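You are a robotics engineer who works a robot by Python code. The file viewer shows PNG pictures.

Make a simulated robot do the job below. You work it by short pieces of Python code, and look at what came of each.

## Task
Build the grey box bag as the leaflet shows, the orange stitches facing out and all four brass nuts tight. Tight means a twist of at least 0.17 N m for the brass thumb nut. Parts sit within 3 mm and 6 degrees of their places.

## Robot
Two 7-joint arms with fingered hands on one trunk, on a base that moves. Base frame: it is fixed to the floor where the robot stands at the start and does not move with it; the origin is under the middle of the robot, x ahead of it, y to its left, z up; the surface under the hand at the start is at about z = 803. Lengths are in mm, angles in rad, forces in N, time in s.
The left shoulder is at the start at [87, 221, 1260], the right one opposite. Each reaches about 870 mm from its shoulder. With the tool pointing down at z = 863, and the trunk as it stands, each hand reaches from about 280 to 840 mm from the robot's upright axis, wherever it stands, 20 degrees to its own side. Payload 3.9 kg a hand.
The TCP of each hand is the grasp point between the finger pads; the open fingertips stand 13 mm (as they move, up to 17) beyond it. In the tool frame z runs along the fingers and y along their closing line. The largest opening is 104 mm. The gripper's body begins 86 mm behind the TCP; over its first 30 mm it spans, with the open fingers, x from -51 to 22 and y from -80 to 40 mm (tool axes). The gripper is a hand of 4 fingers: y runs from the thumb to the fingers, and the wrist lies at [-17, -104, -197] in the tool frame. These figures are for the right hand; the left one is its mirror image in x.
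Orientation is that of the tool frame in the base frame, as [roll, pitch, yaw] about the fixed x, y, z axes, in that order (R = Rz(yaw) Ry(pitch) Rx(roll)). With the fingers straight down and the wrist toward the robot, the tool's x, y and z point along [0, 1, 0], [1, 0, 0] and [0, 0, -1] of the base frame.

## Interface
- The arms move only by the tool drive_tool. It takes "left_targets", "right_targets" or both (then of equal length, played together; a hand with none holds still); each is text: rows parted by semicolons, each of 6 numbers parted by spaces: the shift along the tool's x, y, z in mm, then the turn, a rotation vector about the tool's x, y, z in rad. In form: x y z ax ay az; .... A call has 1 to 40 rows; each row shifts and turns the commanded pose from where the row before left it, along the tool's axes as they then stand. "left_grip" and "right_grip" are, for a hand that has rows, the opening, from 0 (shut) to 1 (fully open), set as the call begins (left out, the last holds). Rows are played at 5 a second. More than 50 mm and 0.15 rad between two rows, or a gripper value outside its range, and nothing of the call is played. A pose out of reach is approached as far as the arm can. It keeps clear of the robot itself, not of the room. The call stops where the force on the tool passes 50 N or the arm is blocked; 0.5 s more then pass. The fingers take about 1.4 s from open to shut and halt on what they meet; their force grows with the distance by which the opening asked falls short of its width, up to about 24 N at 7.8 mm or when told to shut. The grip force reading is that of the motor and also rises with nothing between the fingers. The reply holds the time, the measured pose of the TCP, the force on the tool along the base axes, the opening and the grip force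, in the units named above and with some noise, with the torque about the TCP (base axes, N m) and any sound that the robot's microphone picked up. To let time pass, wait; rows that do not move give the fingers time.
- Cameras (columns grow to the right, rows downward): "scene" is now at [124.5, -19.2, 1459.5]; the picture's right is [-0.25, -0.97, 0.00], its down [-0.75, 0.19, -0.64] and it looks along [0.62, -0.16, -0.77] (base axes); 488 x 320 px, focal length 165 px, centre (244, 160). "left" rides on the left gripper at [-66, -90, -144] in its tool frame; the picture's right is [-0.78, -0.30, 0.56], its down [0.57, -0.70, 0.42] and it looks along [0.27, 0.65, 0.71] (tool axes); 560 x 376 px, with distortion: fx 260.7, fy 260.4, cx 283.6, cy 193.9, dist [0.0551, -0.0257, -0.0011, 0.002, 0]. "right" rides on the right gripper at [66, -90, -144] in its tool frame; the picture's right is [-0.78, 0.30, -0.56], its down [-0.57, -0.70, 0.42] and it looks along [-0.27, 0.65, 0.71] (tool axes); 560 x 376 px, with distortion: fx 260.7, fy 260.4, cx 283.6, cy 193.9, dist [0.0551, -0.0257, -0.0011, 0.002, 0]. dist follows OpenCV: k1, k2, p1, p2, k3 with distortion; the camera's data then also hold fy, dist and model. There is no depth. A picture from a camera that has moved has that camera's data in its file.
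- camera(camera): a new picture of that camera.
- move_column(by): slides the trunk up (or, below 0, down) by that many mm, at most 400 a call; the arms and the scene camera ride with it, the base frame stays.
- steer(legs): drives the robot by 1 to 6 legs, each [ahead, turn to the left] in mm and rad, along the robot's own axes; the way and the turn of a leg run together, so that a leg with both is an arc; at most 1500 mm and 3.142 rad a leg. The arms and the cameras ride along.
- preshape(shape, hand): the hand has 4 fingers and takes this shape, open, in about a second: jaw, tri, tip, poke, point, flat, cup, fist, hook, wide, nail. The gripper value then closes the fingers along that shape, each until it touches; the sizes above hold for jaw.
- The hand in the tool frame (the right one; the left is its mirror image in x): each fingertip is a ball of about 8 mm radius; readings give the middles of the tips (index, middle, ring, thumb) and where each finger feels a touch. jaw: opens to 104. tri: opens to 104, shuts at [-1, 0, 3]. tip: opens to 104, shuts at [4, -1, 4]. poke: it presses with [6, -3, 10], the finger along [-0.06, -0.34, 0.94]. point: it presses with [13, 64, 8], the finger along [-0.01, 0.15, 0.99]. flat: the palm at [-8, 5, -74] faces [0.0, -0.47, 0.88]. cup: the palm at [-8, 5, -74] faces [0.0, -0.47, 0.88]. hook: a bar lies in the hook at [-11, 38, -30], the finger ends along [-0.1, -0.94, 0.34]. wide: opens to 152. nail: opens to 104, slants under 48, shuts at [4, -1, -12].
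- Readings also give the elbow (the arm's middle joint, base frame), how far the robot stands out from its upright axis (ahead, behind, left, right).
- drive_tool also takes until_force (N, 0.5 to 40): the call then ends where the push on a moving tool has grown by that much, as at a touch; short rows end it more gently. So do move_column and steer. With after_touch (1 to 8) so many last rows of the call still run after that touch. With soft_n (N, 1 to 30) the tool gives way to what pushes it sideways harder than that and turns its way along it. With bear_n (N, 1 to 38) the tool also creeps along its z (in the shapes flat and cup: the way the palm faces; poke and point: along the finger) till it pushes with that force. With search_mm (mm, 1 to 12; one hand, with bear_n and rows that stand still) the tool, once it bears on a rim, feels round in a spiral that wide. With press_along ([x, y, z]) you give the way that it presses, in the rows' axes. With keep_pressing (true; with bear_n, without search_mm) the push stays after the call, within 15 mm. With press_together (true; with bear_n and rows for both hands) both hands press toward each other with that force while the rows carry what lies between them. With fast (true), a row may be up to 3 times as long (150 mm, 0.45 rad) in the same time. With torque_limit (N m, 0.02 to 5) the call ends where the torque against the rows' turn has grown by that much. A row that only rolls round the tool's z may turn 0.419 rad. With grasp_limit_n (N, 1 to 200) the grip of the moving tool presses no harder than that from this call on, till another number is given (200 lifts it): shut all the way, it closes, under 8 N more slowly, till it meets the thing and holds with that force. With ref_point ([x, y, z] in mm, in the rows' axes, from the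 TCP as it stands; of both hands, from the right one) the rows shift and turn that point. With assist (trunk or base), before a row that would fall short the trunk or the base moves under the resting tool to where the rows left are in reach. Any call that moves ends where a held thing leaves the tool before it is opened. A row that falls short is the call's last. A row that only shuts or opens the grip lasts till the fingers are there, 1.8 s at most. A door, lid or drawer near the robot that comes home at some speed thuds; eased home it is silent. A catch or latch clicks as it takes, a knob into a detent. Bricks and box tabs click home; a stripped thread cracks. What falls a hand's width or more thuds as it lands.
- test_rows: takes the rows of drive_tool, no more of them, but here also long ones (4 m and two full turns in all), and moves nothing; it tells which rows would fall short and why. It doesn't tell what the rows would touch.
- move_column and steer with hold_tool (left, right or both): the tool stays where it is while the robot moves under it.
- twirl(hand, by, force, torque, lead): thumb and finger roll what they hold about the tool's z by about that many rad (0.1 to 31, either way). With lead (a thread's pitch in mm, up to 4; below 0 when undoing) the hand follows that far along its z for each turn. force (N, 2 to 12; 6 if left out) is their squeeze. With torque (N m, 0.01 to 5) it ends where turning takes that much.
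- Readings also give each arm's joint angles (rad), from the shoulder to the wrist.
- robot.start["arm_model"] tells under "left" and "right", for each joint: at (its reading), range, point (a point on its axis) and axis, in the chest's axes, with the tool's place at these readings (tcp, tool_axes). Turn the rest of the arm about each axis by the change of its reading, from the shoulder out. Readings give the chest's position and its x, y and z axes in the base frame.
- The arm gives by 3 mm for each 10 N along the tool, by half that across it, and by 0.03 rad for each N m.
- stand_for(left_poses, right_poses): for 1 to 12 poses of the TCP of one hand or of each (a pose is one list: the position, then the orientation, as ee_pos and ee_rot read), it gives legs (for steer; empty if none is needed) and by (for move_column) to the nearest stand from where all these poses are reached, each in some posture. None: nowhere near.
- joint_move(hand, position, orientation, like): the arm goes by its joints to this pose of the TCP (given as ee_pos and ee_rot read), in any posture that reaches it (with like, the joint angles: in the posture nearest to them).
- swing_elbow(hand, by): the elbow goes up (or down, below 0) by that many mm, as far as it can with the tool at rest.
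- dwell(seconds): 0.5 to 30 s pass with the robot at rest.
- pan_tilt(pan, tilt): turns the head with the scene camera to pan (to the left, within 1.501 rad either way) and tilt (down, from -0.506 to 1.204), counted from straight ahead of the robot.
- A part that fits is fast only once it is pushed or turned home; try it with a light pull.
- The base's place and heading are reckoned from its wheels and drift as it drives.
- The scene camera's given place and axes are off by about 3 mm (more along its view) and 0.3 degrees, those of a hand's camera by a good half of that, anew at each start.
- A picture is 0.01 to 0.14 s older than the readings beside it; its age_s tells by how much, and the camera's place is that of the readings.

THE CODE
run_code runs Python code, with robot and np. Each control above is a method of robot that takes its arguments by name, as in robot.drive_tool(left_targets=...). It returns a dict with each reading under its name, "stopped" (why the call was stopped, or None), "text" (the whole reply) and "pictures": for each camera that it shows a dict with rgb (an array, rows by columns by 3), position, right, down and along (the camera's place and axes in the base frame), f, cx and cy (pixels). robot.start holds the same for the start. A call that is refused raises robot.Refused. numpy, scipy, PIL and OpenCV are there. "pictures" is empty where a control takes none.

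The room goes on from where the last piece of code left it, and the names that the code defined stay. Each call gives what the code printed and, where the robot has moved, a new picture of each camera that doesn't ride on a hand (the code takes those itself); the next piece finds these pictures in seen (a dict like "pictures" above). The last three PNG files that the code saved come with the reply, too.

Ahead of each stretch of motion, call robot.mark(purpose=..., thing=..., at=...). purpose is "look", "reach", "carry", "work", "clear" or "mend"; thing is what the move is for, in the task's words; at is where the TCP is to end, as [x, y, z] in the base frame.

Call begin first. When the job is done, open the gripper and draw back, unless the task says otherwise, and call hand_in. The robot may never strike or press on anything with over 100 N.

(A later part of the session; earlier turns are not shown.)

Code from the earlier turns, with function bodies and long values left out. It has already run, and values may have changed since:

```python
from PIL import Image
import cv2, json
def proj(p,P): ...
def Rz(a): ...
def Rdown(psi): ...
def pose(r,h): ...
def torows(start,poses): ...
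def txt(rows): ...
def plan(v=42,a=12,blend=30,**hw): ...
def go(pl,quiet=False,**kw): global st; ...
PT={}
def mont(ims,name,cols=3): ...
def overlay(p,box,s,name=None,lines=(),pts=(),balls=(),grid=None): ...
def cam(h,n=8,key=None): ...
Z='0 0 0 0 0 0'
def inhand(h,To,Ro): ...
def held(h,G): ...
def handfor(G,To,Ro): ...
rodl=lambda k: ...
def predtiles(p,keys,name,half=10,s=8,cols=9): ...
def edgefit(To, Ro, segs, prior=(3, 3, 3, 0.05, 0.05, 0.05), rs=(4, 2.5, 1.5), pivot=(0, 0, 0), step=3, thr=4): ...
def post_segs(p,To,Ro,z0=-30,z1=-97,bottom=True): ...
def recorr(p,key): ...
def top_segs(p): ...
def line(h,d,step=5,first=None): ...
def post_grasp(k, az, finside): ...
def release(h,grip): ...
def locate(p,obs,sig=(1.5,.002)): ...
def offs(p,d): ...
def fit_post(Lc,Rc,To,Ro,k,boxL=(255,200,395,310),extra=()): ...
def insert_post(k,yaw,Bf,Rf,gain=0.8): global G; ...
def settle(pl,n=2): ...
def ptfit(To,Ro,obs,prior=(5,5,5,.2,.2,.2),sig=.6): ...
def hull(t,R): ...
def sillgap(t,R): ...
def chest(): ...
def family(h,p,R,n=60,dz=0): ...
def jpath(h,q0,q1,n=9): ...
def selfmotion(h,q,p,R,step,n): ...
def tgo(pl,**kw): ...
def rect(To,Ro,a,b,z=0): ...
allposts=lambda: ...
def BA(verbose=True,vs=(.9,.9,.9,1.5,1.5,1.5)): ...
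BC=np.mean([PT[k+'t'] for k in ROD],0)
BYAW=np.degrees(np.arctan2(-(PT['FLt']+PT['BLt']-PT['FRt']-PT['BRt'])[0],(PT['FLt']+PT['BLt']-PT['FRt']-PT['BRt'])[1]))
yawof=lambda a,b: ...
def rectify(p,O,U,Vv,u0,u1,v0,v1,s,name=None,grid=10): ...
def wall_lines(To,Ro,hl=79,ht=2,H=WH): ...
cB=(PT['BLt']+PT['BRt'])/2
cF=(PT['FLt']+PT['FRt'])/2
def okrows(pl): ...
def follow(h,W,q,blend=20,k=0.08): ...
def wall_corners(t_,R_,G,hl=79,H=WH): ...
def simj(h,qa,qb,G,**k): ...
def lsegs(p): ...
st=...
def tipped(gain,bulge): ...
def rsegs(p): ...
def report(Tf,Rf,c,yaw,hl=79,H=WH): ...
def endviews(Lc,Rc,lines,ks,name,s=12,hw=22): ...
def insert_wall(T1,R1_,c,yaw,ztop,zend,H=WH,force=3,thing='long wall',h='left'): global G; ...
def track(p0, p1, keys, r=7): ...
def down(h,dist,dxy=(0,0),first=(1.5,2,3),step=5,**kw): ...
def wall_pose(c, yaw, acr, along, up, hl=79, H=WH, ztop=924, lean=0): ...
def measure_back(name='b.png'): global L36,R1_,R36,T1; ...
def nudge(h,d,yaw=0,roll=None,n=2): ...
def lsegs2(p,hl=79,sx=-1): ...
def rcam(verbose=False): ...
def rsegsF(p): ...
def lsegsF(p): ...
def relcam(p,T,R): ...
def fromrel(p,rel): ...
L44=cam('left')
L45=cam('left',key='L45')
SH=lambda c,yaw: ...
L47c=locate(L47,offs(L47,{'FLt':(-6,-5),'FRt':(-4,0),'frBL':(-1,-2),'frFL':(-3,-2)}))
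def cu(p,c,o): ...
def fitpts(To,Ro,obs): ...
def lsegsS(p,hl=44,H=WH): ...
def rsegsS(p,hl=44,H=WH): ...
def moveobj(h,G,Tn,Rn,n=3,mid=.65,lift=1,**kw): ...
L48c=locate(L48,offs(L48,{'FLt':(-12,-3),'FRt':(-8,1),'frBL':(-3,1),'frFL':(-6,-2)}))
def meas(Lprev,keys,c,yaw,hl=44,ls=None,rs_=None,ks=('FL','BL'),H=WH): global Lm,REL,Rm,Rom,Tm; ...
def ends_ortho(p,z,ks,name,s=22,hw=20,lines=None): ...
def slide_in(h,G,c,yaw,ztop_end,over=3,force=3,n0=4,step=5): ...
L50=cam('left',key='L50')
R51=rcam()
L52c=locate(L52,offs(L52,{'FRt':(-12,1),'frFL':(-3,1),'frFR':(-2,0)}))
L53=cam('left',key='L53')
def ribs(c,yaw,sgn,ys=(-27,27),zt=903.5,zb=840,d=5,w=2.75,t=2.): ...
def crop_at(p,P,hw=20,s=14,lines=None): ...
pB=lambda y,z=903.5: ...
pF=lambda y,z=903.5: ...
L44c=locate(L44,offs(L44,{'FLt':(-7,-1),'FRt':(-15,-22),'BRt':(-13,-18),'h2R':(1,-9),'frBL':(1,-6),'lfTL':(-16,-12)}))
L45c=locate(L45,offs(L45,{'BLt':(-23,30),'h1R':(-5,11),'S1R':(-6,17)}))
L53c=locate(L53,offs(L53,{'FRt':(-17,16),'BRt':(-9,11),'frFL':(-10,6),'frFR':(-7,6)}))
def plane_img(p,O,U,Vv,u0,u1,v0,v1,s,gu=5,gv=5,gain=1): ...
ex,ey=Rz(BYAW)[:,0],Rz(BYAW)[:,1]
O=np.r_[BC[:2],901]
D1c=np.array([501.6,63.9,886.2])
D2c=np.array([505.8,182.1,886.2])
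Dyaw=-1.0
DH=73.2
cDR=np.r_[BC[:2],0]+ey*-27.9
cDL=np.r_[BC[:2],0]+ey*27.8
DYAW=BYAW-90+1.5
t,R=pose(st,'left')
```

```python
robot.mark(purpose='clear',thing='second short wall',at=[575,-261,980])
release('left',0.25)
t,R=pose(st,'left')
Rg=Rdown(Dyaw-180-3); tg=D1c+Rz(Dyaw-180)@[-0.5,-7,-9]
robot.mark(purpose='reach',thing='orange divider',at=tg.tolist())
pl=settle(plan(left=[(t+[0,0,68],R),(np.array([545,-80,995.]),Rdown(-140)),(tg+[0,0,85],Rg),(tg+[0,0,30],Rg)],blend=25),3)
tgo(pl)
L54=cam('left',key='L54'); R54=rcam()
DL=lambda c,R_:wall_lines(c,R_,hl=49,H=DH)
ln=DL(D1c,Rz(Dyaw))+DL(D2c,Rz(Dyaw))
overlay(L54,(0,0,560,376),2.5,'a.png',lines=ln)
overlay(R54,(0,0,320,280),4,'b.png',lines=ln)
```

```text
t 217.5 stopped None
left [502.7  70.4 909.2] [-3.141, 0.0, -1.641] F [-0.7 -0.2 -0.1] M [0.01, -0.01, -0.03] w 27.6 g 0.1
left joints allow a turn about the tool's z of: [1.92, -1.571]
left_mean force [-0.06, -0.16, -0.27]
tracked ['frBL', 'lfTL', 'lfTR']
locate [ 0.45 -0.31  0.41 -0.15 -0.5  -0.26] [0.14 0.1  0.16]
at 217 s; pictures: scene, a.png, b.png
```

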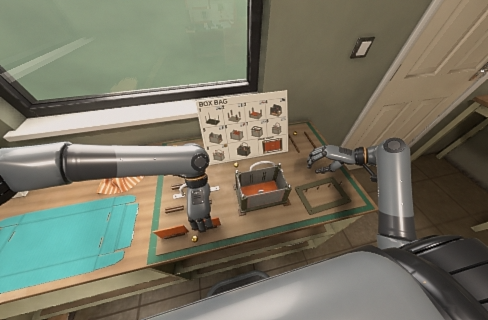

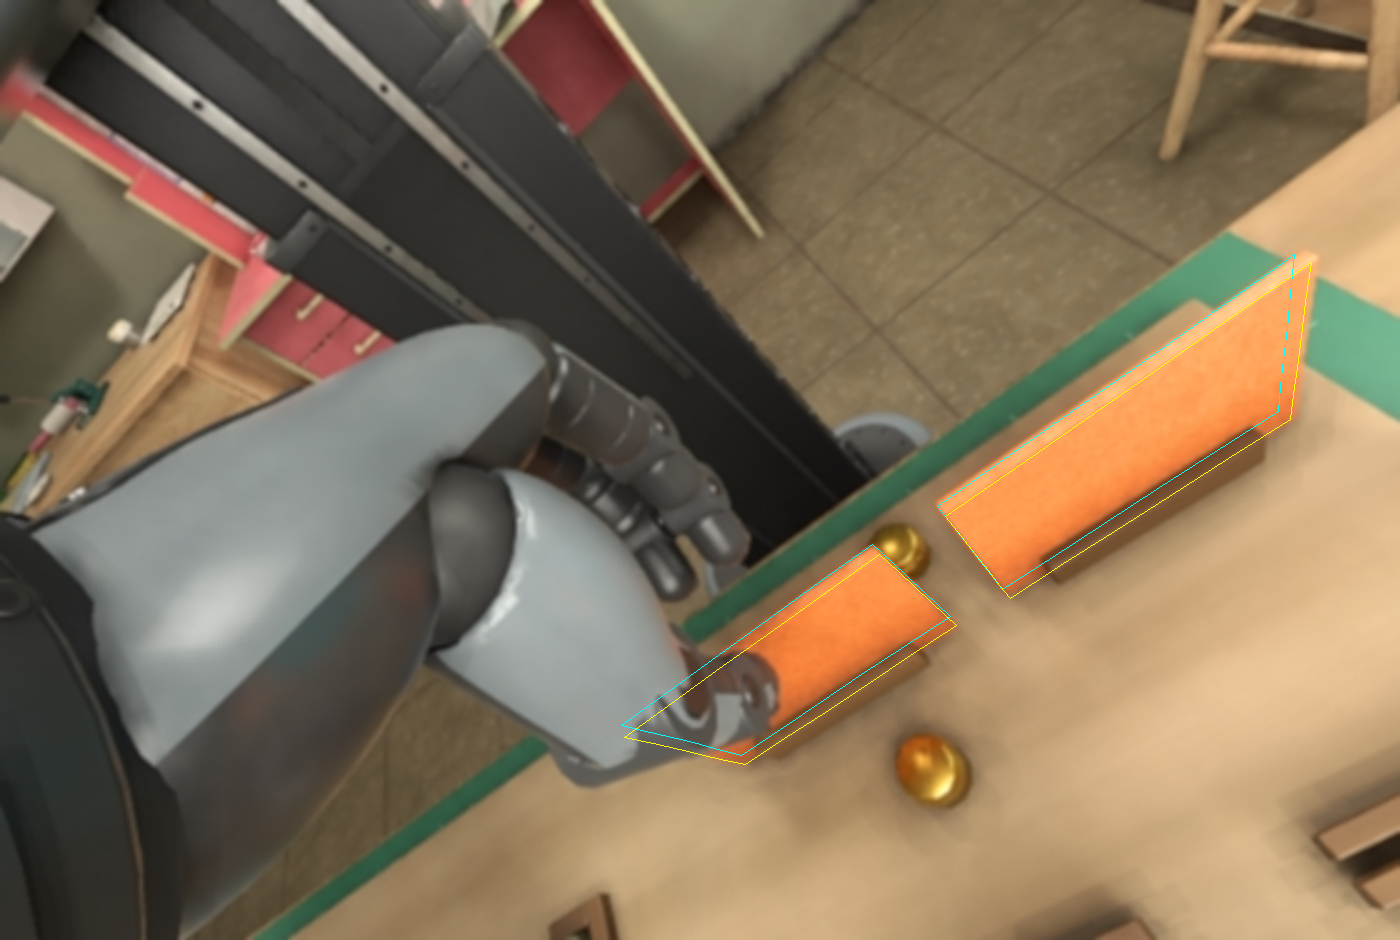

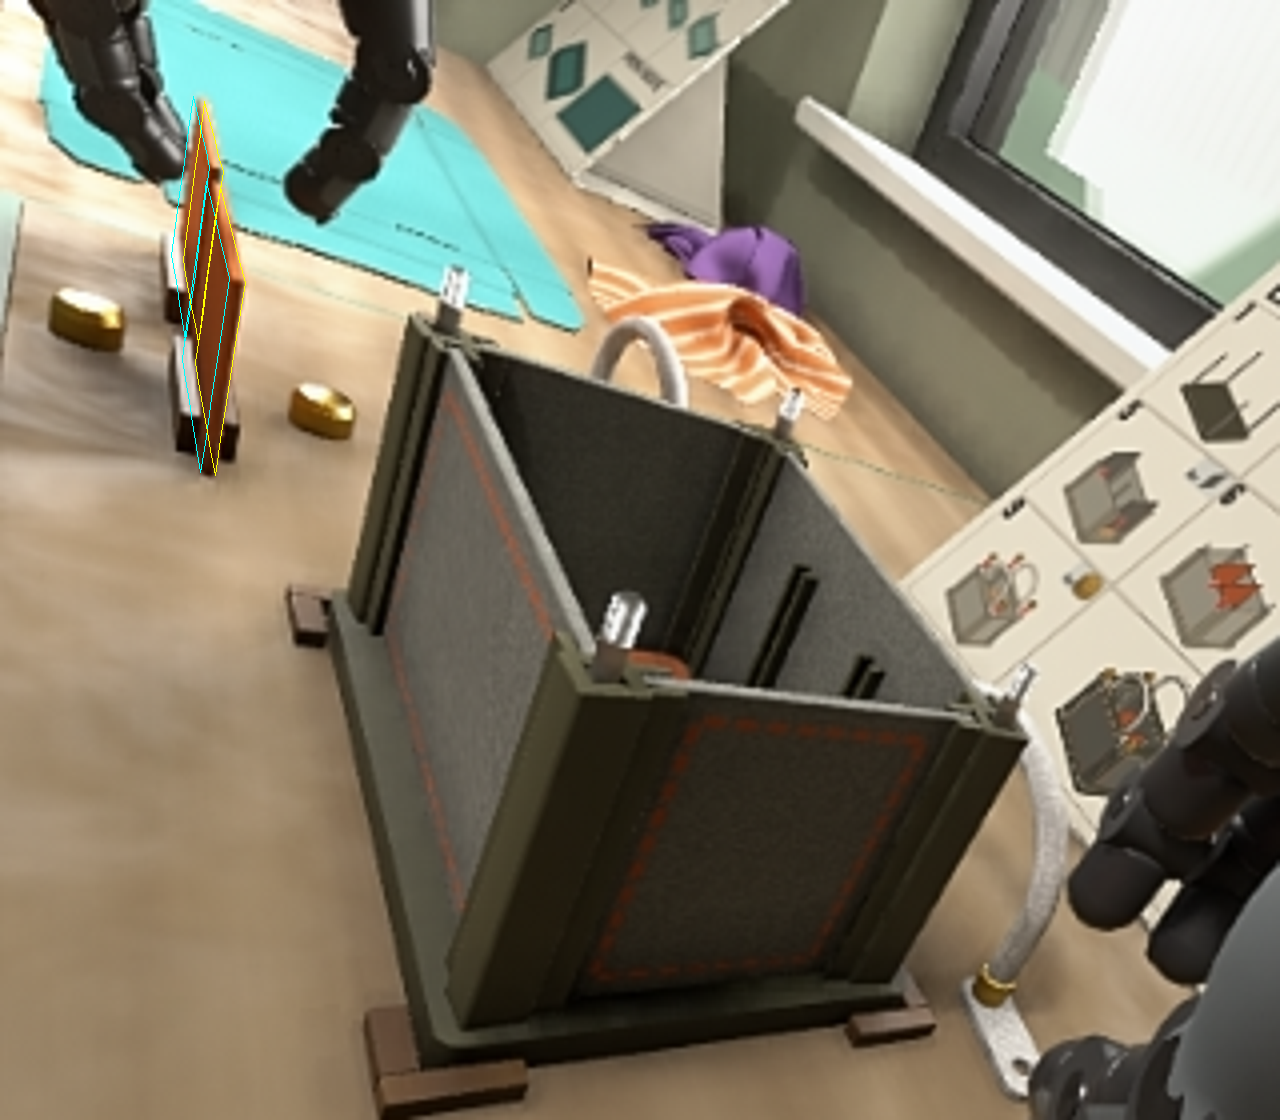

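```python
O=np.r_[D2c[:2],0]+Rz(Dyaw)@[1.75,0,0]
mont([plane_img(L54,O,Rz(Dyaw)[:,1],[0,0,1],u-10,u+10,z-10,z+10,20) for z in (886,815) for u in (-49,49)],'a.png',2)
tg=D1c+Rz(Dyaw-180)@[-0.5,-7,-9]
tgo(settle(plan(left=[(tg+[0,0,-.5],Rg)],v=14,a=6),1),until_force=4)
go({'left_targets':Z},left_grip=0,grasp_limit_n=16)
```

```text
t 219.1 stopped None
left [502.5  71.6 876.4] [-3.141, 0.0, -1.639] F [ 0.  -0.2  0. ] M [0.01, 0.0, 0.02] w 27.6 g 0.1
left joints allow a turn about the tool's z of: [2.618, -1.571]
t 220.8 stopped None
left [502.4  71.5 876.7] [-3.141, 0.0, -1.639] F [-1.4 -0.9 -0.2] M [0.01, -0.01, -0.02] w 2.1 g 15.7
left joints allow a turn about the tool's z of: [2.618, -1.571]
left_mean force [0.03, -0.2, 0.06]
left_touch [[-8.2, 0.3, 3.2], [11.4, -1.2, 4.0], [30.1, -2.9, 0.3], [0.1, -3.8, 1.7]]
at 221 s; pictures: scene, a.png
```

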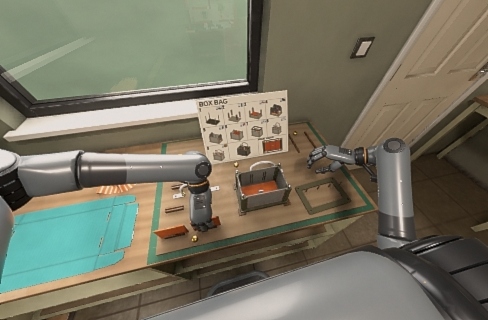

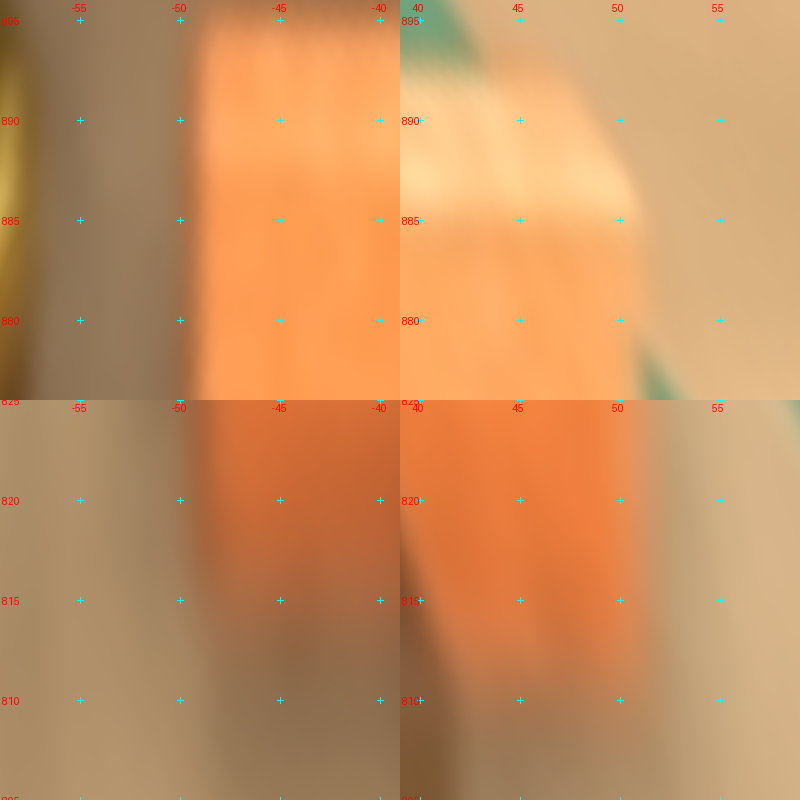

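```python
DH=73.7; DHL=49.7
t,R=pose(st,'left')
G=inhand('left',D1c+[0,0,.5],Rz(Dyaw-180+4.5)); print(G[0])
th,Rh=handfor(G,np.r_[cDR[:2],924+12+DH],Rz(DYAW))
robot.mark(purpose='carry',thing='orange divider',at=(th-[0,0,108]).tolist())
tgo({'left_targets':txt(torows((t,R),[(t+[0,0,d],R) for d in (3,8,16,28)]))},quiet=True)
pl=settle(plan(left=[(t+[0,0,110],R),(np.array([535,-15,1035.]),Rdown(-150)),(np.array([570,-130,1035.]),Rz(-12)@Rh),(th+[0,0,25],Rh),(th,Rh)],blend=30),4)
tgo(pl)
L55=cam('left',key='L55'); R55=rcam()
To,Ro=held('left',G); DL=lambda c,R_:wall_lines(c,R_,hl=DHL,H=DH,ht=1.8); ln=DL(To,Ro)
report(To,Ro,cDR,DYAW,hl=DHL,H=DH)
overlay(L55,(0,0,560,376),2.5,'a.png',lines=ln+[(l,(255,0,255)) for l in allposts()])
overlay(R55,(60,0,400,260),4,'b.png',lines=ln+[(l,(255,0,255)) for l in allposts()])
predtiles(L55,['FRt','BRt','FLt','BLt','frFL','frFR','frBL'],'c.png',half=10,s=8,cols=7)
```

```text
[  7.64   0.27 -10.  ]
t 226.4 stopped None
left [ 577.7 -198.6  998.6] [-3.136, 0.001, -0.142] F [-0.3 -0.4 -0.7] M [-0.03, 0.01, 0.05] w 0.5 g 15.4
left joints allow a turn about the tool's z of: [1.396, -0.175]
left_mean force [-0.03, 0.06, -0.41]
left_touch [[-7.4, 0.9, 2.4], [11.5, -1.3, 3.5], [28.9, -3.3, 0.3], [0.2, -4.1, 2.0]]
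tracked ['frBL', 'lfTL', 'lfTR']
locate [ 0.25  0.02 -0.28 -0.06  0.31 -0.13] [0.06 0.09 0.13]
ends (across,along,up) [-2.08  1.8  10.91] [-1.76  1.8  10.87] rot [-0.02  0.29 -0.18]
at 226 s; pictures: scene, a.png, b.png, c.png
```

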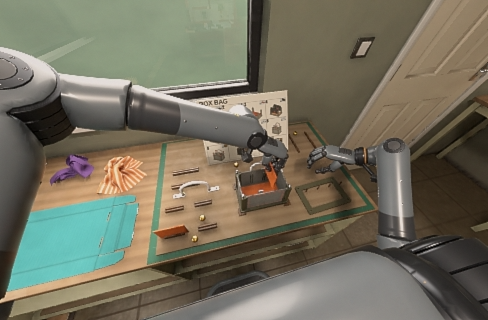

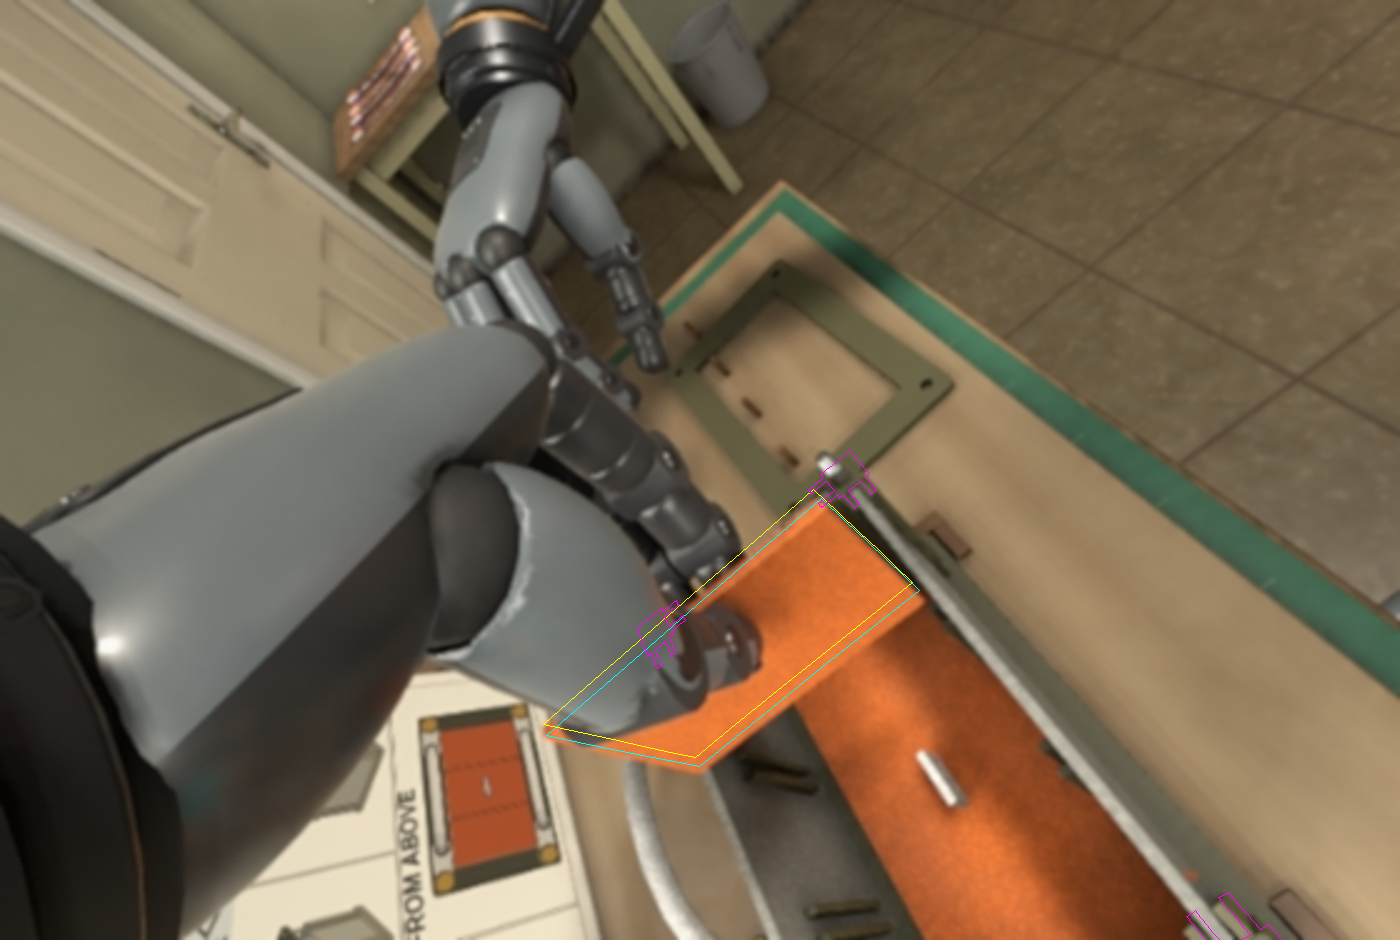

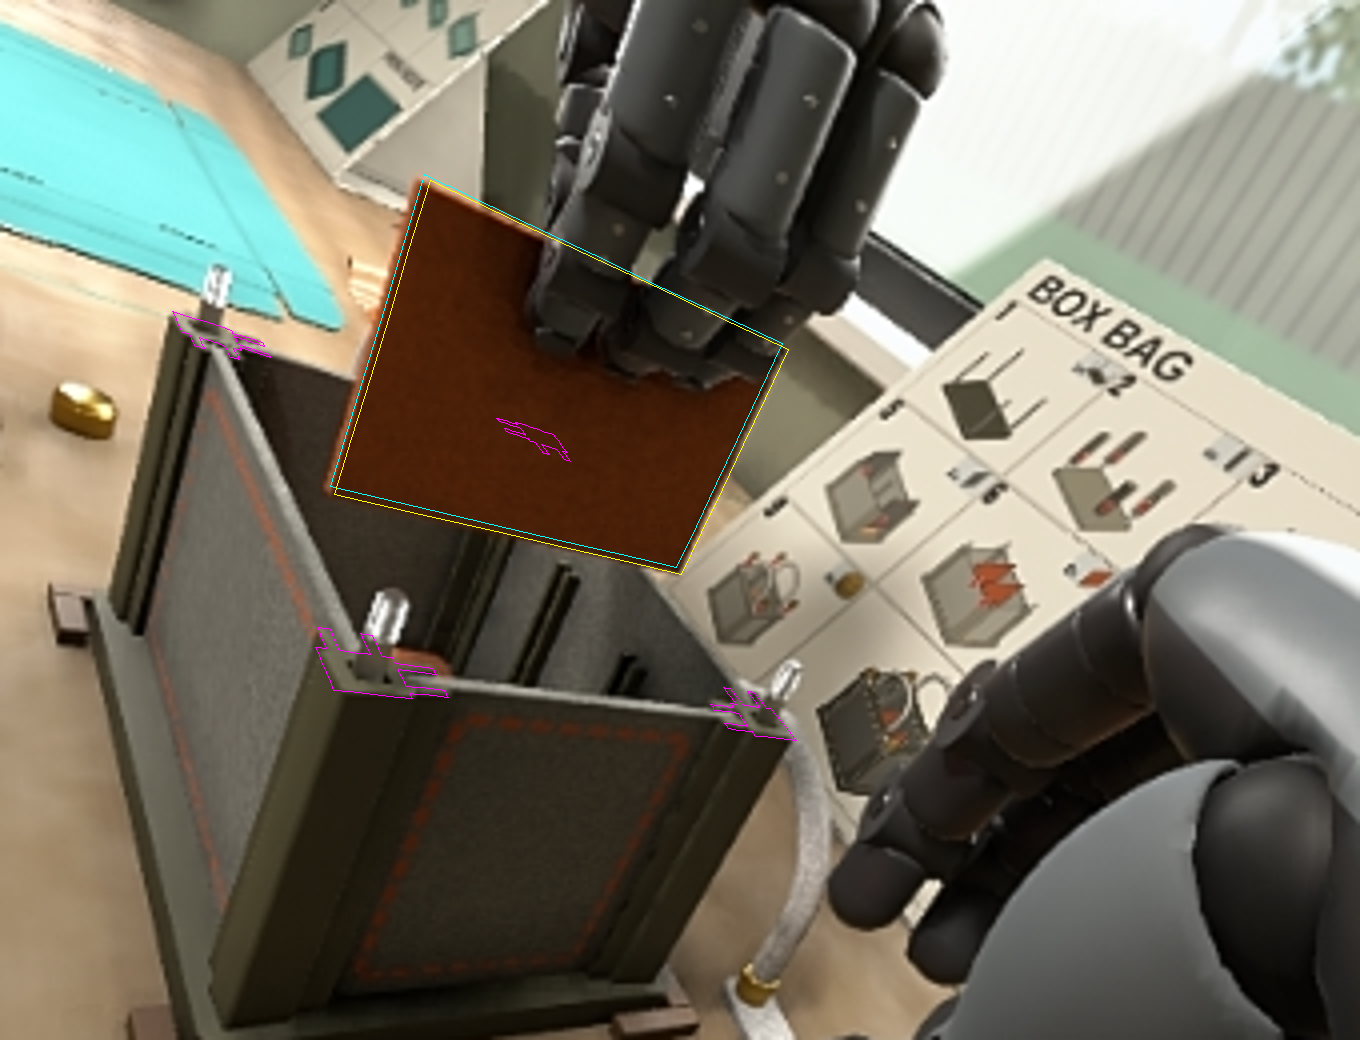

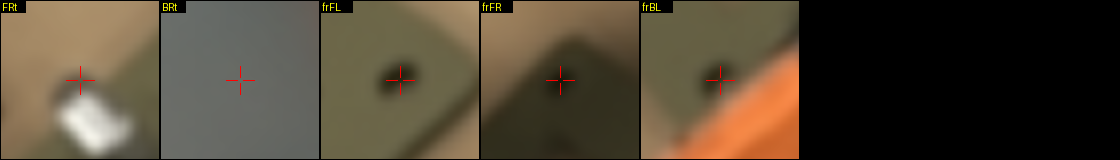

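```python
for nm,y in (('rRA',-30.65),('rRB',-22.55),('rLA',25.05),('rLB',33.35)): PT[nm]=np.r_[cB[:2],901]-7*ex+y*ey
for nm,y in (('fRA',-33.35),('fRB',-25.1),('fLA',22.4),('fLB',30.6)): PT[nm]=np.r_[cF[:2],901]+8*ex+y*ey
def ribl():
    out=[]
    for k in ('rRA','rRB','rLA','rLB','fRA','fRB','fLA','fLB'):
        s=1 if k[0]=='r' else -1; c=PT[k]
        out.append((np.array([c-1.5*ey+s*5.5*ex,c-1.5*ey,c+1.5*ey,c+1.5*ey+s*5.5*ex]),(255,0,255)))
        if s>0:
            out+= [(np.array([c+e*1.5*ey,c+e*1.5*ey-[0,0,55]]),(255,0,255)) for e in (-1,1)]
    for c in (cB,cF):
        for e in (-2,2): out.append((np.array([np.r_[c[:2],923]+e*ex-79*ey,np.r_[c[:2],923]+e*ex+79*ey]),(0,255,0)))
    return out
L55c=locate(L55,offs(L55,{'FRt':(-6,12),'frFL':(-2,0),'frFR':(0,0)}))
lsD=lambda p:[(p,[-1.8,-DHL+3,0],[-1.8,-DHL+22,0]),(p,[1.8,-DHL+3,0],[1.8,-DHL+22,0]),(p,[-1.8,-DHL,-5],[-1.8,-DHL,-DH+4]),(p,[-1.8,DHL,-4],[-1.8,DHL,-DH+4]),(p,[-1.8,-DHL+4,-DH],[-1.8,DHL-4,-DH])]
rsD=lambda p:[(p,[1.8,-DHL+3,-DH],[1.8,DHL-3,-DH]),(p,[1.8,DHL,-10],[1.8,DHL,-DH+3]),(p,[-1.8,-DHL,-3],[-1.8,-DHL,-DH+3]),(p,[1.8,-DHL+2,0],[1.8,-DHL+22,0])]
T1,R1,x,res=edgefit(To,Ro,lsD(L55c)+rsD(R55),rs=(5,3,1.5,1.2),prior=(4,4,3,.05,.08,.1)); print(res); report(T1,R1,cDR,DYAW,hl=DHL,H=DH)
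ln=DL(T1,R1)+ribl()
overlay(L55c,(210,170,470,376),5,'b.png',lines=ln)
overlay(R55,(120,20,290,200),6,'c.png',lines=ln)
```

```text
locate [-1.35 -0.81 -0.27  0.57 -0.94  0.92] [0.55 0.46 0.3 ]
[(9, 0.19), (9, -0.37), (15, 0.24), (17, -0.24), (34, 0.03), (28, -0.19), (16, 0.17), (21, -0.02), (8, 0.5)]
ends (across,along,up) [-4.81  1.6   9.16] [-3.18  1.59 10.  ] rot [ 0.48  1.27 -0.93]
at 226 s; pictures: b.png, c.png
```

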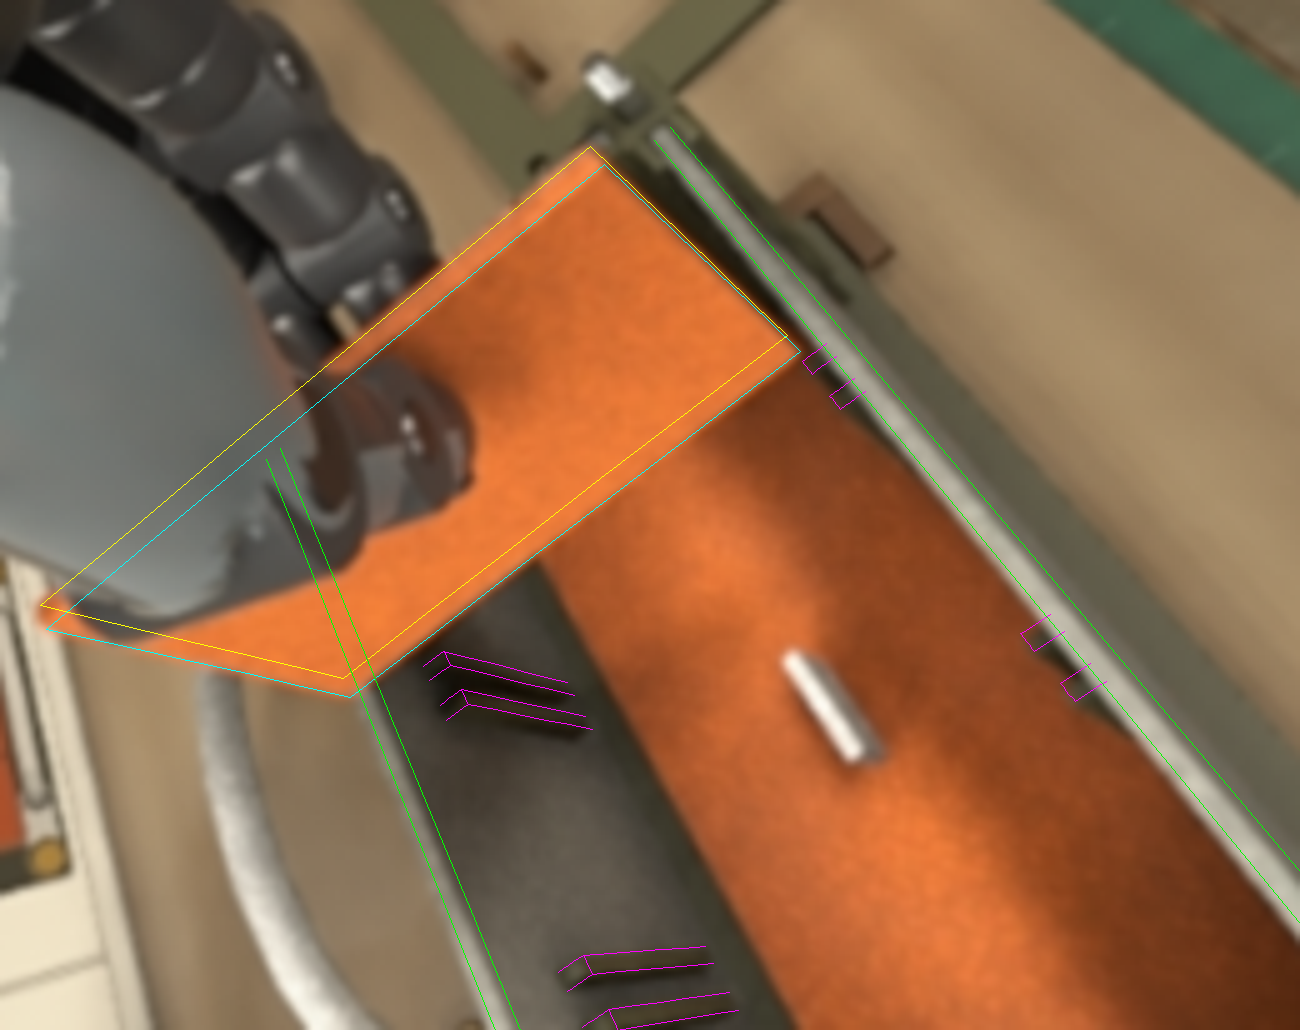

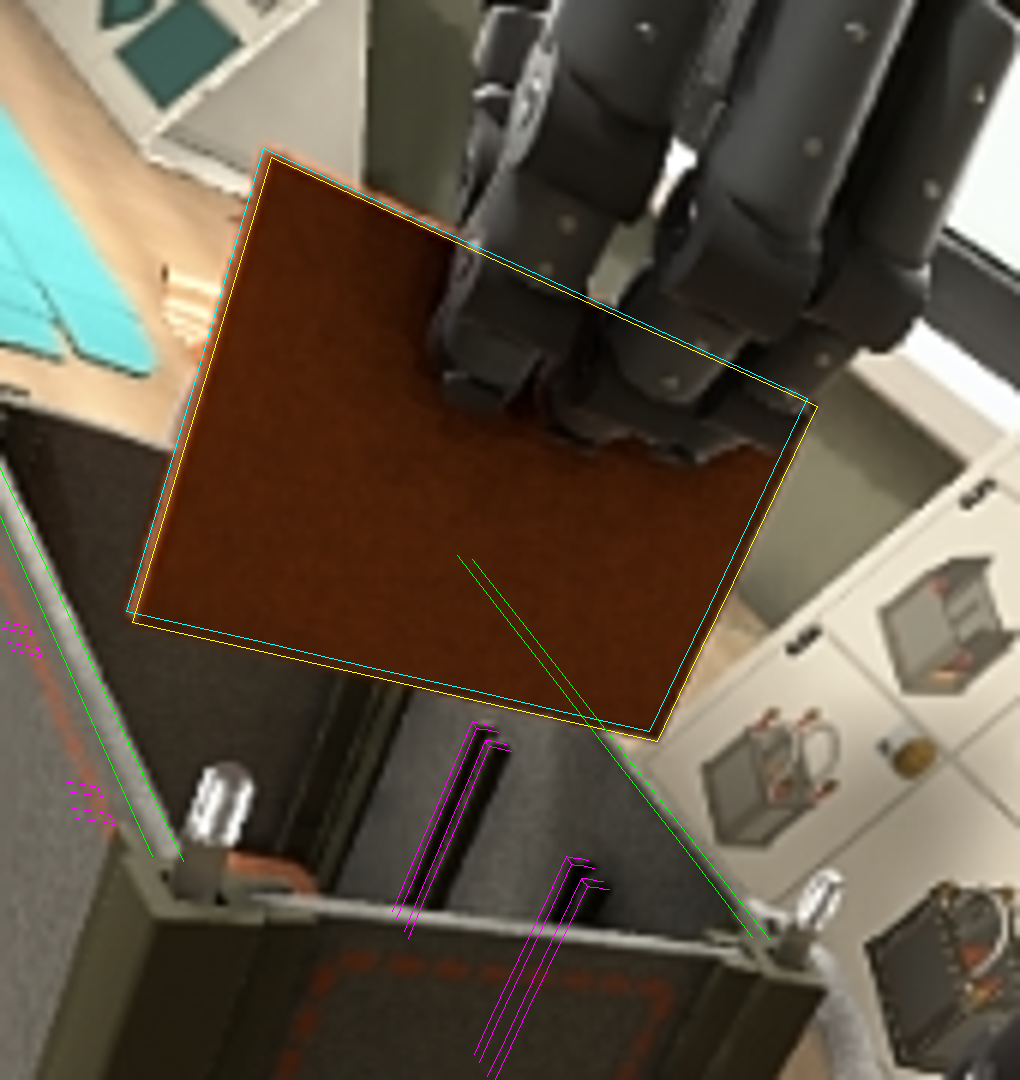

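```python
G=inhand('left',T1,R1); REL=relcam(L55c,T1,R1)
moveobj('left',G,np.r_[cDR[:2],924+2+DH]+.4*ex,Rz(DYAW),until_force=3)
KD=['FRt','frFL','frFR','rLA','rRB']
meas(L55c,KD,cDR,DYAW,hl=DHL,H=DH,ls=lsD,rs_=rsD,ks=None)
def dviews(name,lines,y,z=915,hw=24,s=11):
    mont([crop_at(p,np.r_[BC[:2],z]+y*ey+e*49*ex,hw,s,lines) for p in (Lm,Rm) for e in (-1,1)],name,2)
dviews('a.png',DL(Tm,Rom)+ribl(),-28)
```

```text
t 227.6 stopped None
left [ 577.  -201.7  989.4] [3.123, 0.008, -0.124] F [-0.1  0.1 -0.4] M [0.02, 0.01, 0.0] w 0.5 g 16.1
left joints allow a turn about the tool's z of: [1.396, -0.175]
left_mean force [-0.1, -0.16, -0.38]
left_touch [[-8.2, 1.7, 2.6], [11.4, -1.0, 3.6], [28.7, -3.5, -0.3], [0.7, -3.7, 1.5]]
tracked ['frBL', 'lfTL', 'lfTR']
locate [ 0.23 -0.04 -0.31 -0.11  0.29 -0.1 ] [0.05 0.08 0.12]
tracked ['FRt', 'frFL', 'frFR', 'rRB']
locate [-0.66 -0.41  0.78  0.73 -0.48 -0.48] [0.29 0.15 0.16 0.16]
ends (across,along,up) [0.13 0.71 1.36] [0.09 0.71 1.19] rot [-0.1  -0.05  0.02]
[(9, 0.09), (7, -0.73), (15, 0.13), (16, -0.21), (34, -0.01), (27, -0.2), (16, 0.11), (21, -0.07), (8, 0.43)]
ends (across,along,up) [-0.07  0.55  1.67] [-0.05  0.55  1.4 ] rot [-0.15 -0.1  -0.01]
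at 228 s; pictures: scene, a.png
```

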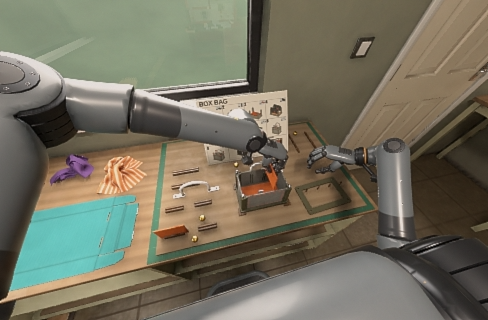

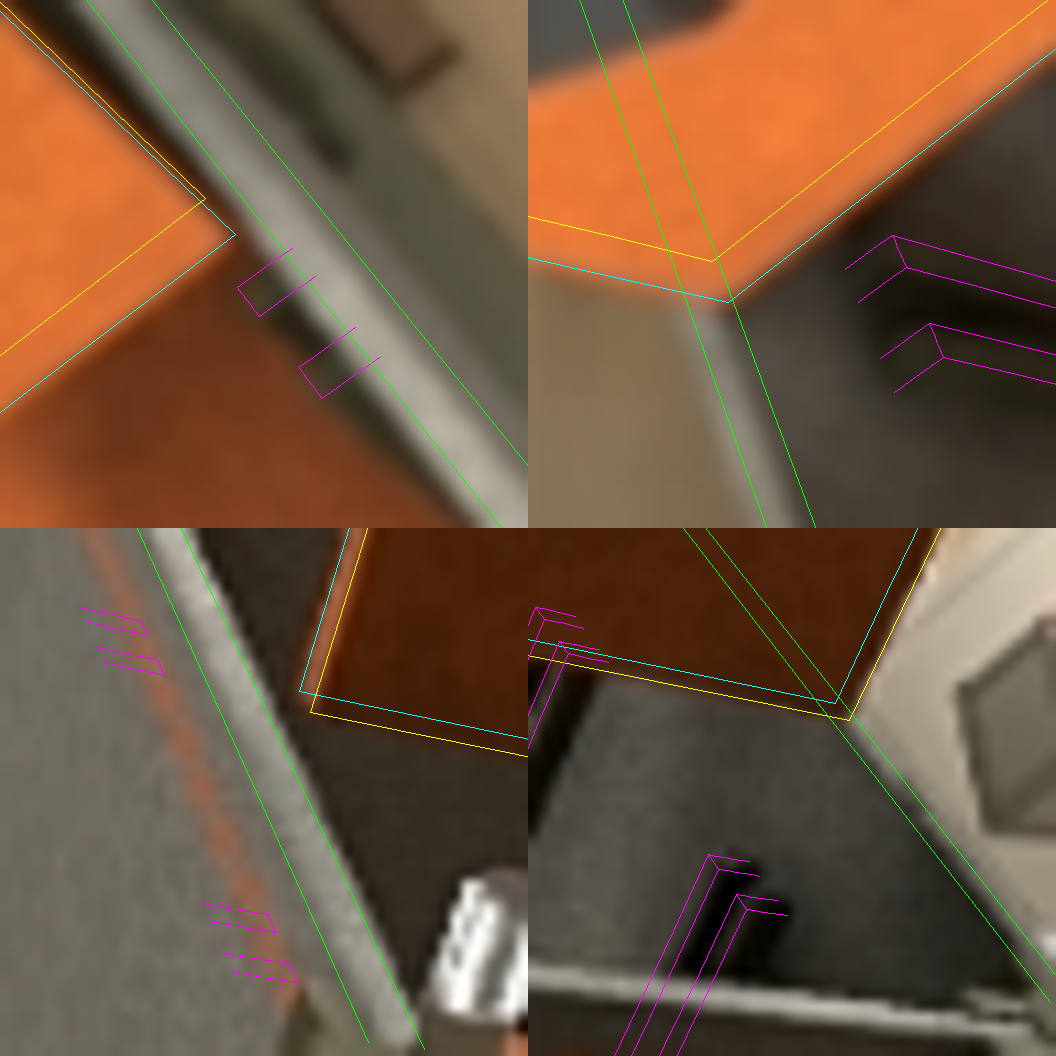

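```python
REL=relcam(Lm,Tm,Rom)
t,R=pose(st,'left')
P=[(t-[0,0,z],R) for z in (2,5,9,14,18.5,21.5)]
go(settle({'left_targets':txt(torows((t,R),P))},2),until_force=2.5)
rsD2=lambda p:[(p,[1.8,-DHL+22,-DH],[1.8,DHL-3,-DH]),(p,[1.8,DHL,-10],[1.8,DHL,-DH+25]),(p,[-1.8,-DHL,-3],[-1.8,-DHL,-DH+20]),(p,[1.8,-DHL+2,0],[1.8,-DHL+22,0])]
lsD2=lambda p:[(p,[-1.8,-DHL+3,0],[-1.8,-DHL+22,0]),(p,[1.8,-DHL+3,0],[1.8,-DHL+22,0]),(p,[-1.8,-DHL,-5],[-1.8,-DHL,-DH+25]),(p,[-1.8,DHL,-4],[-1.8,DHL,-DH+22]),(p,[-1.8,-DHL+4,-DH],[-1.8,DHL-4,-DH])]
meas(Lm,KD,cDR,DYAW,hl=DHL,H=DH,ls=lsD2,rs_=rsD2,ks=None)
dviews('a.png',DL(Tm,Rom)+ribl(),-28,z=903,hw=18,s=14)
def slots_ortho(p,y,name,z=901.5,gain=2.2):
    mont([plane_img(p,np.r_[BC[:2],z],ey,ex,y-14,y+14,e*47-12,e*47+12,20,gain=gain) for e in (-1,1)],name,2)
slots_ortho(Lm,-28,'b.png')
```

```text
t 229.4 stopped None
left [ 576.2 -201.3  968.4] [3.123, 0.007, -0.124] F [ 0.2  0.8 -0.6] M [0.02, 0.01, 0.01] w 0.5 g 16.0
left joints allow a turn about the tool's z of: [1.396, -0.175]
left_mean force [-0.26, -0.29, 0.12]
left_touch [[-7.8, 1.8, 2.8], [11.0, -0.4, 4.0], [29.4, -2.9, -0.2], [0.7, -4.6, 2.3]]
tracked ['frBL', 'lfTL', 'lfTR']
locate [ 0.21  0.01 -0.23 -0.07  0.21 -0.03] [0.05 0.05 0.11]
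tracked ['FRt', 'frFL', 'frFR', 'rLA']
locate [-0.1   0.25  0.45  0.5  -0.29 -1.31] [0.12 0.12 0.05 0.2 ]
ends (across,along,up) [ -1.06   0.25 -19.68] [ -0.96   0.25 -19.86] rot [-0.11 -0.12 -0.06]
[(9, 0.08), (9, -0.41), (11, 0.12), (13, -0.47), (34, 0.0), (17, -0.31), (10, 0.13), (13, -0.11), (6, 0.44)]
ends (across,along,up) [ -0.85   0.04 -19.87] [ -0.78   0.04 -20.49] rot [-0.36 -0.15 -0.04]
at 229 s; pictures: scene, a.png, b.png
```

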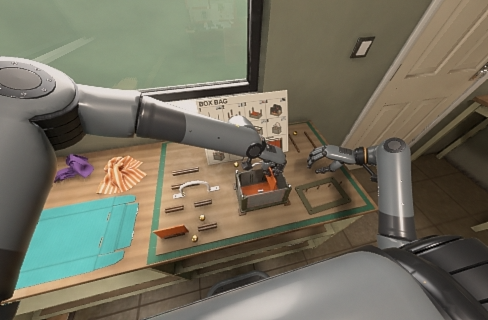

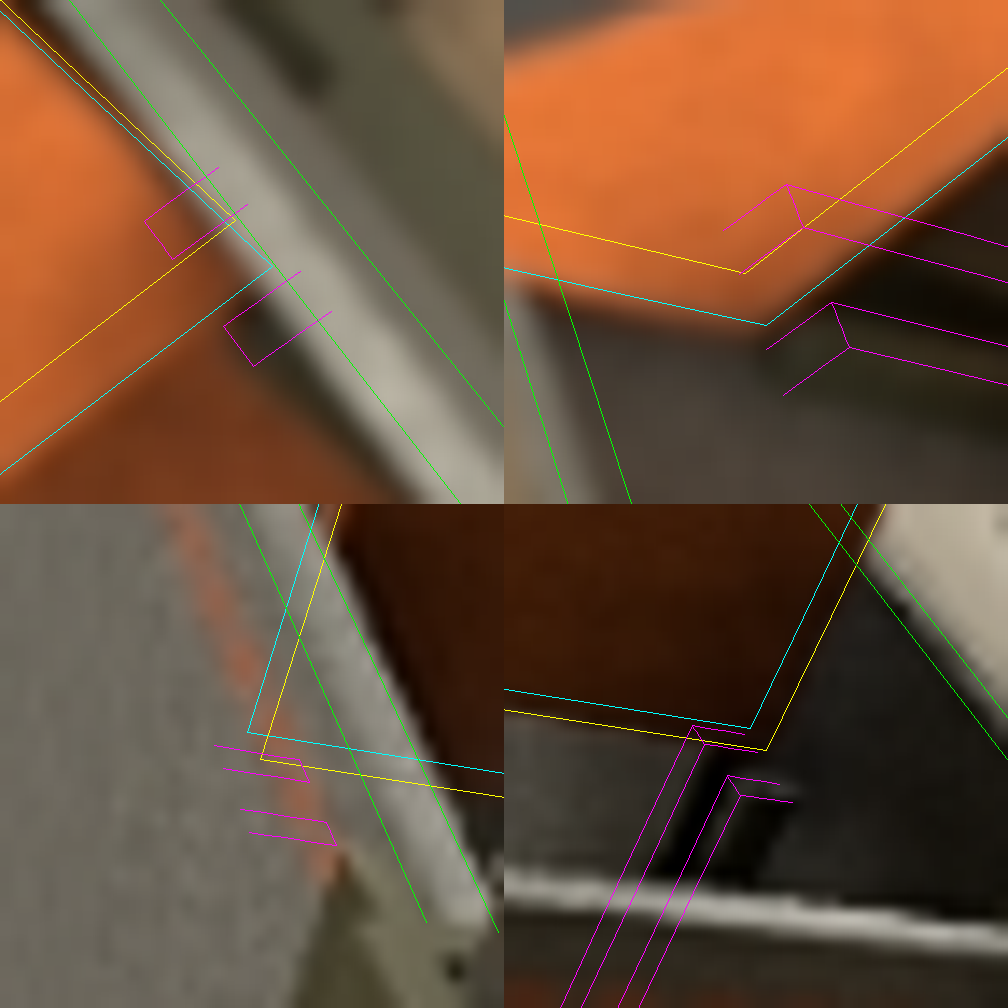

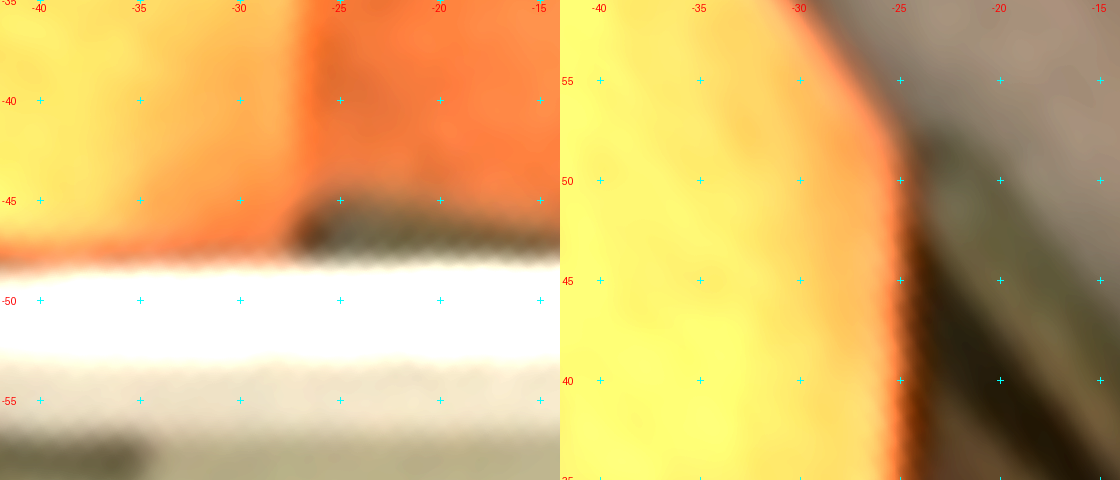

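```python
REL=relcam(Lm,Tm,Rom)
t,R=pose(st,'left'); d=Rz(DYAW)@np.array([0.9,0.2,0])
P=[(t+d-[0,0,z],R) for z in (0.7,1.4,2.6,4.4,7)]
go(settle({'left_targets':txt(torows((t,R),P))},2),until_force=2)
meas(Lm,KD,cDR,DYAW,hl=DHL,H=DH,ls=lsD2,rs_=rsD2,ks=None)
dviews('a.png',[],-28,z=903,hw=18,s=14)
```

```text
t 231.0 stopped None
left [ 577.3 -203.6  962.5] [3.123, 0.008, -0.122] F [ 0.3 -0.1 -0.5] M [-0.02, -0.01, -0.03] w 0.5 g 15.8
left joints allow a turn about the tool's z of: [1.396, -0.175]
left_mean force [-0.2, 0.55, -0.33]
left_touch [[-8.2, 0.7, 2.5], [11.7, -0.7, 3.1], [29.8, -3.2, -0.6], [1.5, -4.7, 2.1]]
tracked ['frBL', 'lfTL', 'lfTR']
locate [ 0.14 -0.05 -0.29  0.03  0.28 -0.12] [0.01 0.13 0.15]
tracked ['FRt', 'frFL', 'frFR', 'rLA', 'rRB']
locate [ 1.44  1.23  2.27  2.64 -3.57 -7.81] [1.67 0.51 0.41 1.37 1.45]
ends (across,along,up) [  0.15   2.65 -24.09] [  0.66   2.65 -24.48] rot [-0.23 -0.02 -0.3 ]
[(9, 0.13), (9, -0.39), (11, 0.01), (2, -0.3), (31, 0.04), (16, -0.28), (16, -0.11), (7, 0.29)]
ends (across,along,up) [ -0.03   2.22 -25.82] [  1.38   2.2  -27.03] rot [-0.7   1.21 -0.83]
at 231 s; pictures: scene, a.png
```

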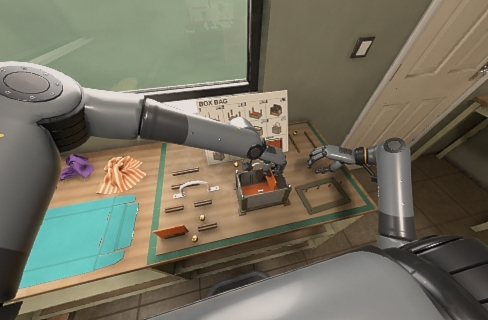

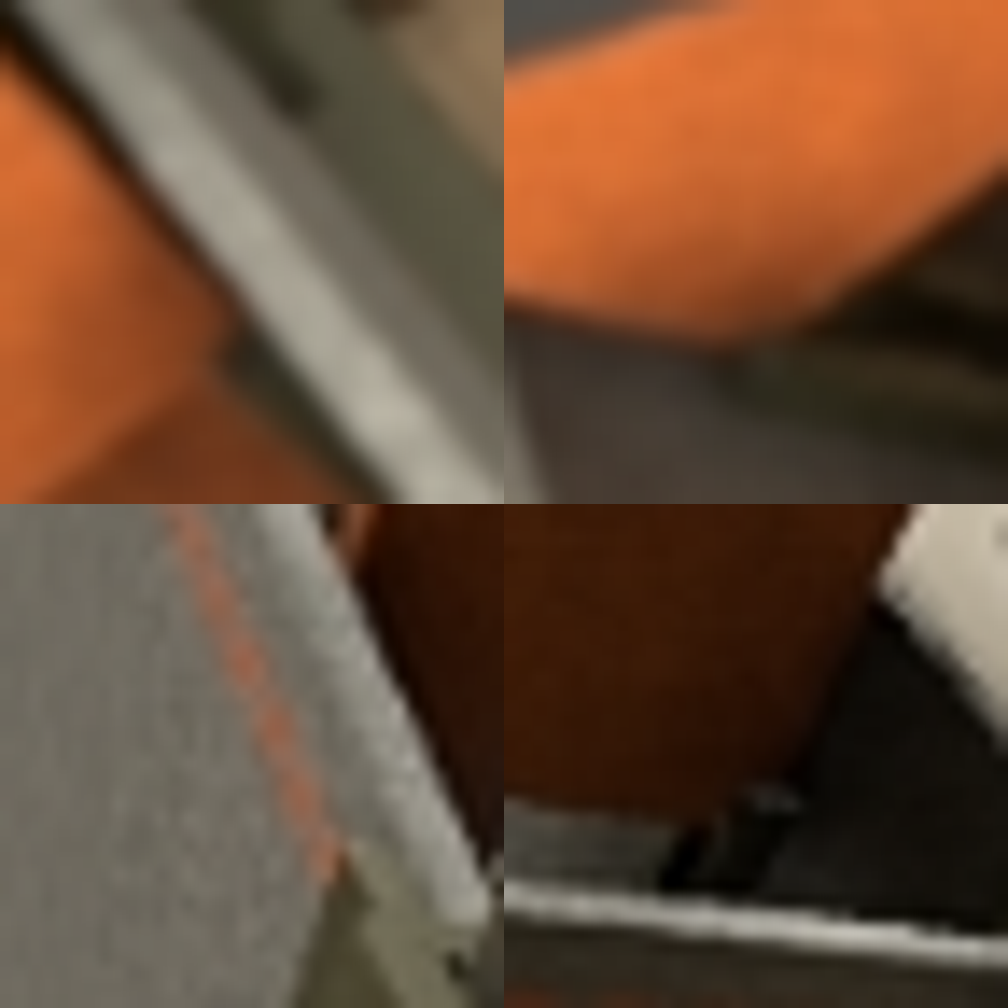

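```python
down('left',74,dxy=(-0.3,0.7),first=(3,4,5),until_force=3)
L56=cam('left',key='L56'); R56=rcam()
ln=DL(np.r_[cDR[:2],827.5+DH],Rz(DYAW))
overlay(R56,(60,40,320,280),4,'a.png',lines=ln)
overlay(L56,(0,0,560,376),2.5,'b.png',lines=ln)
```

```text
t 234.8 stopped stopped in row 16 (left hand): the force on the tool changed by as much as was asked; the commanded pose now lies on the row's line, as far along as the tool got
left [ 576.4 -202.3  894.1] [3.123, 0.007, -0.122] F [-1.3  0.   1.1] M [0.01, -0.02, -0.04] w 0.9 g 15.7
left joints allow a turn about the tool's z of: [1.222, 0.0]
stopped in row 16 (left hand): the force on the tool changed by as much as was asked; the commanded pose now lies on the row's line, as far along as the tool got
left_touch [[-7.8, 1.0, 2.9], [11.2, -0.6, 3.0], [29.4, -3.2, -0.3], [0.7, -3.7, 1.9]]
tracked ['frBL', 'lfTL', 'lfTR']
locate [ 0.17  0.04 -0.29 -0.09  0.34 -0.11] [0.06 0.11 0.12]
at 235 s; pictures: scene, a.png, b.png
```

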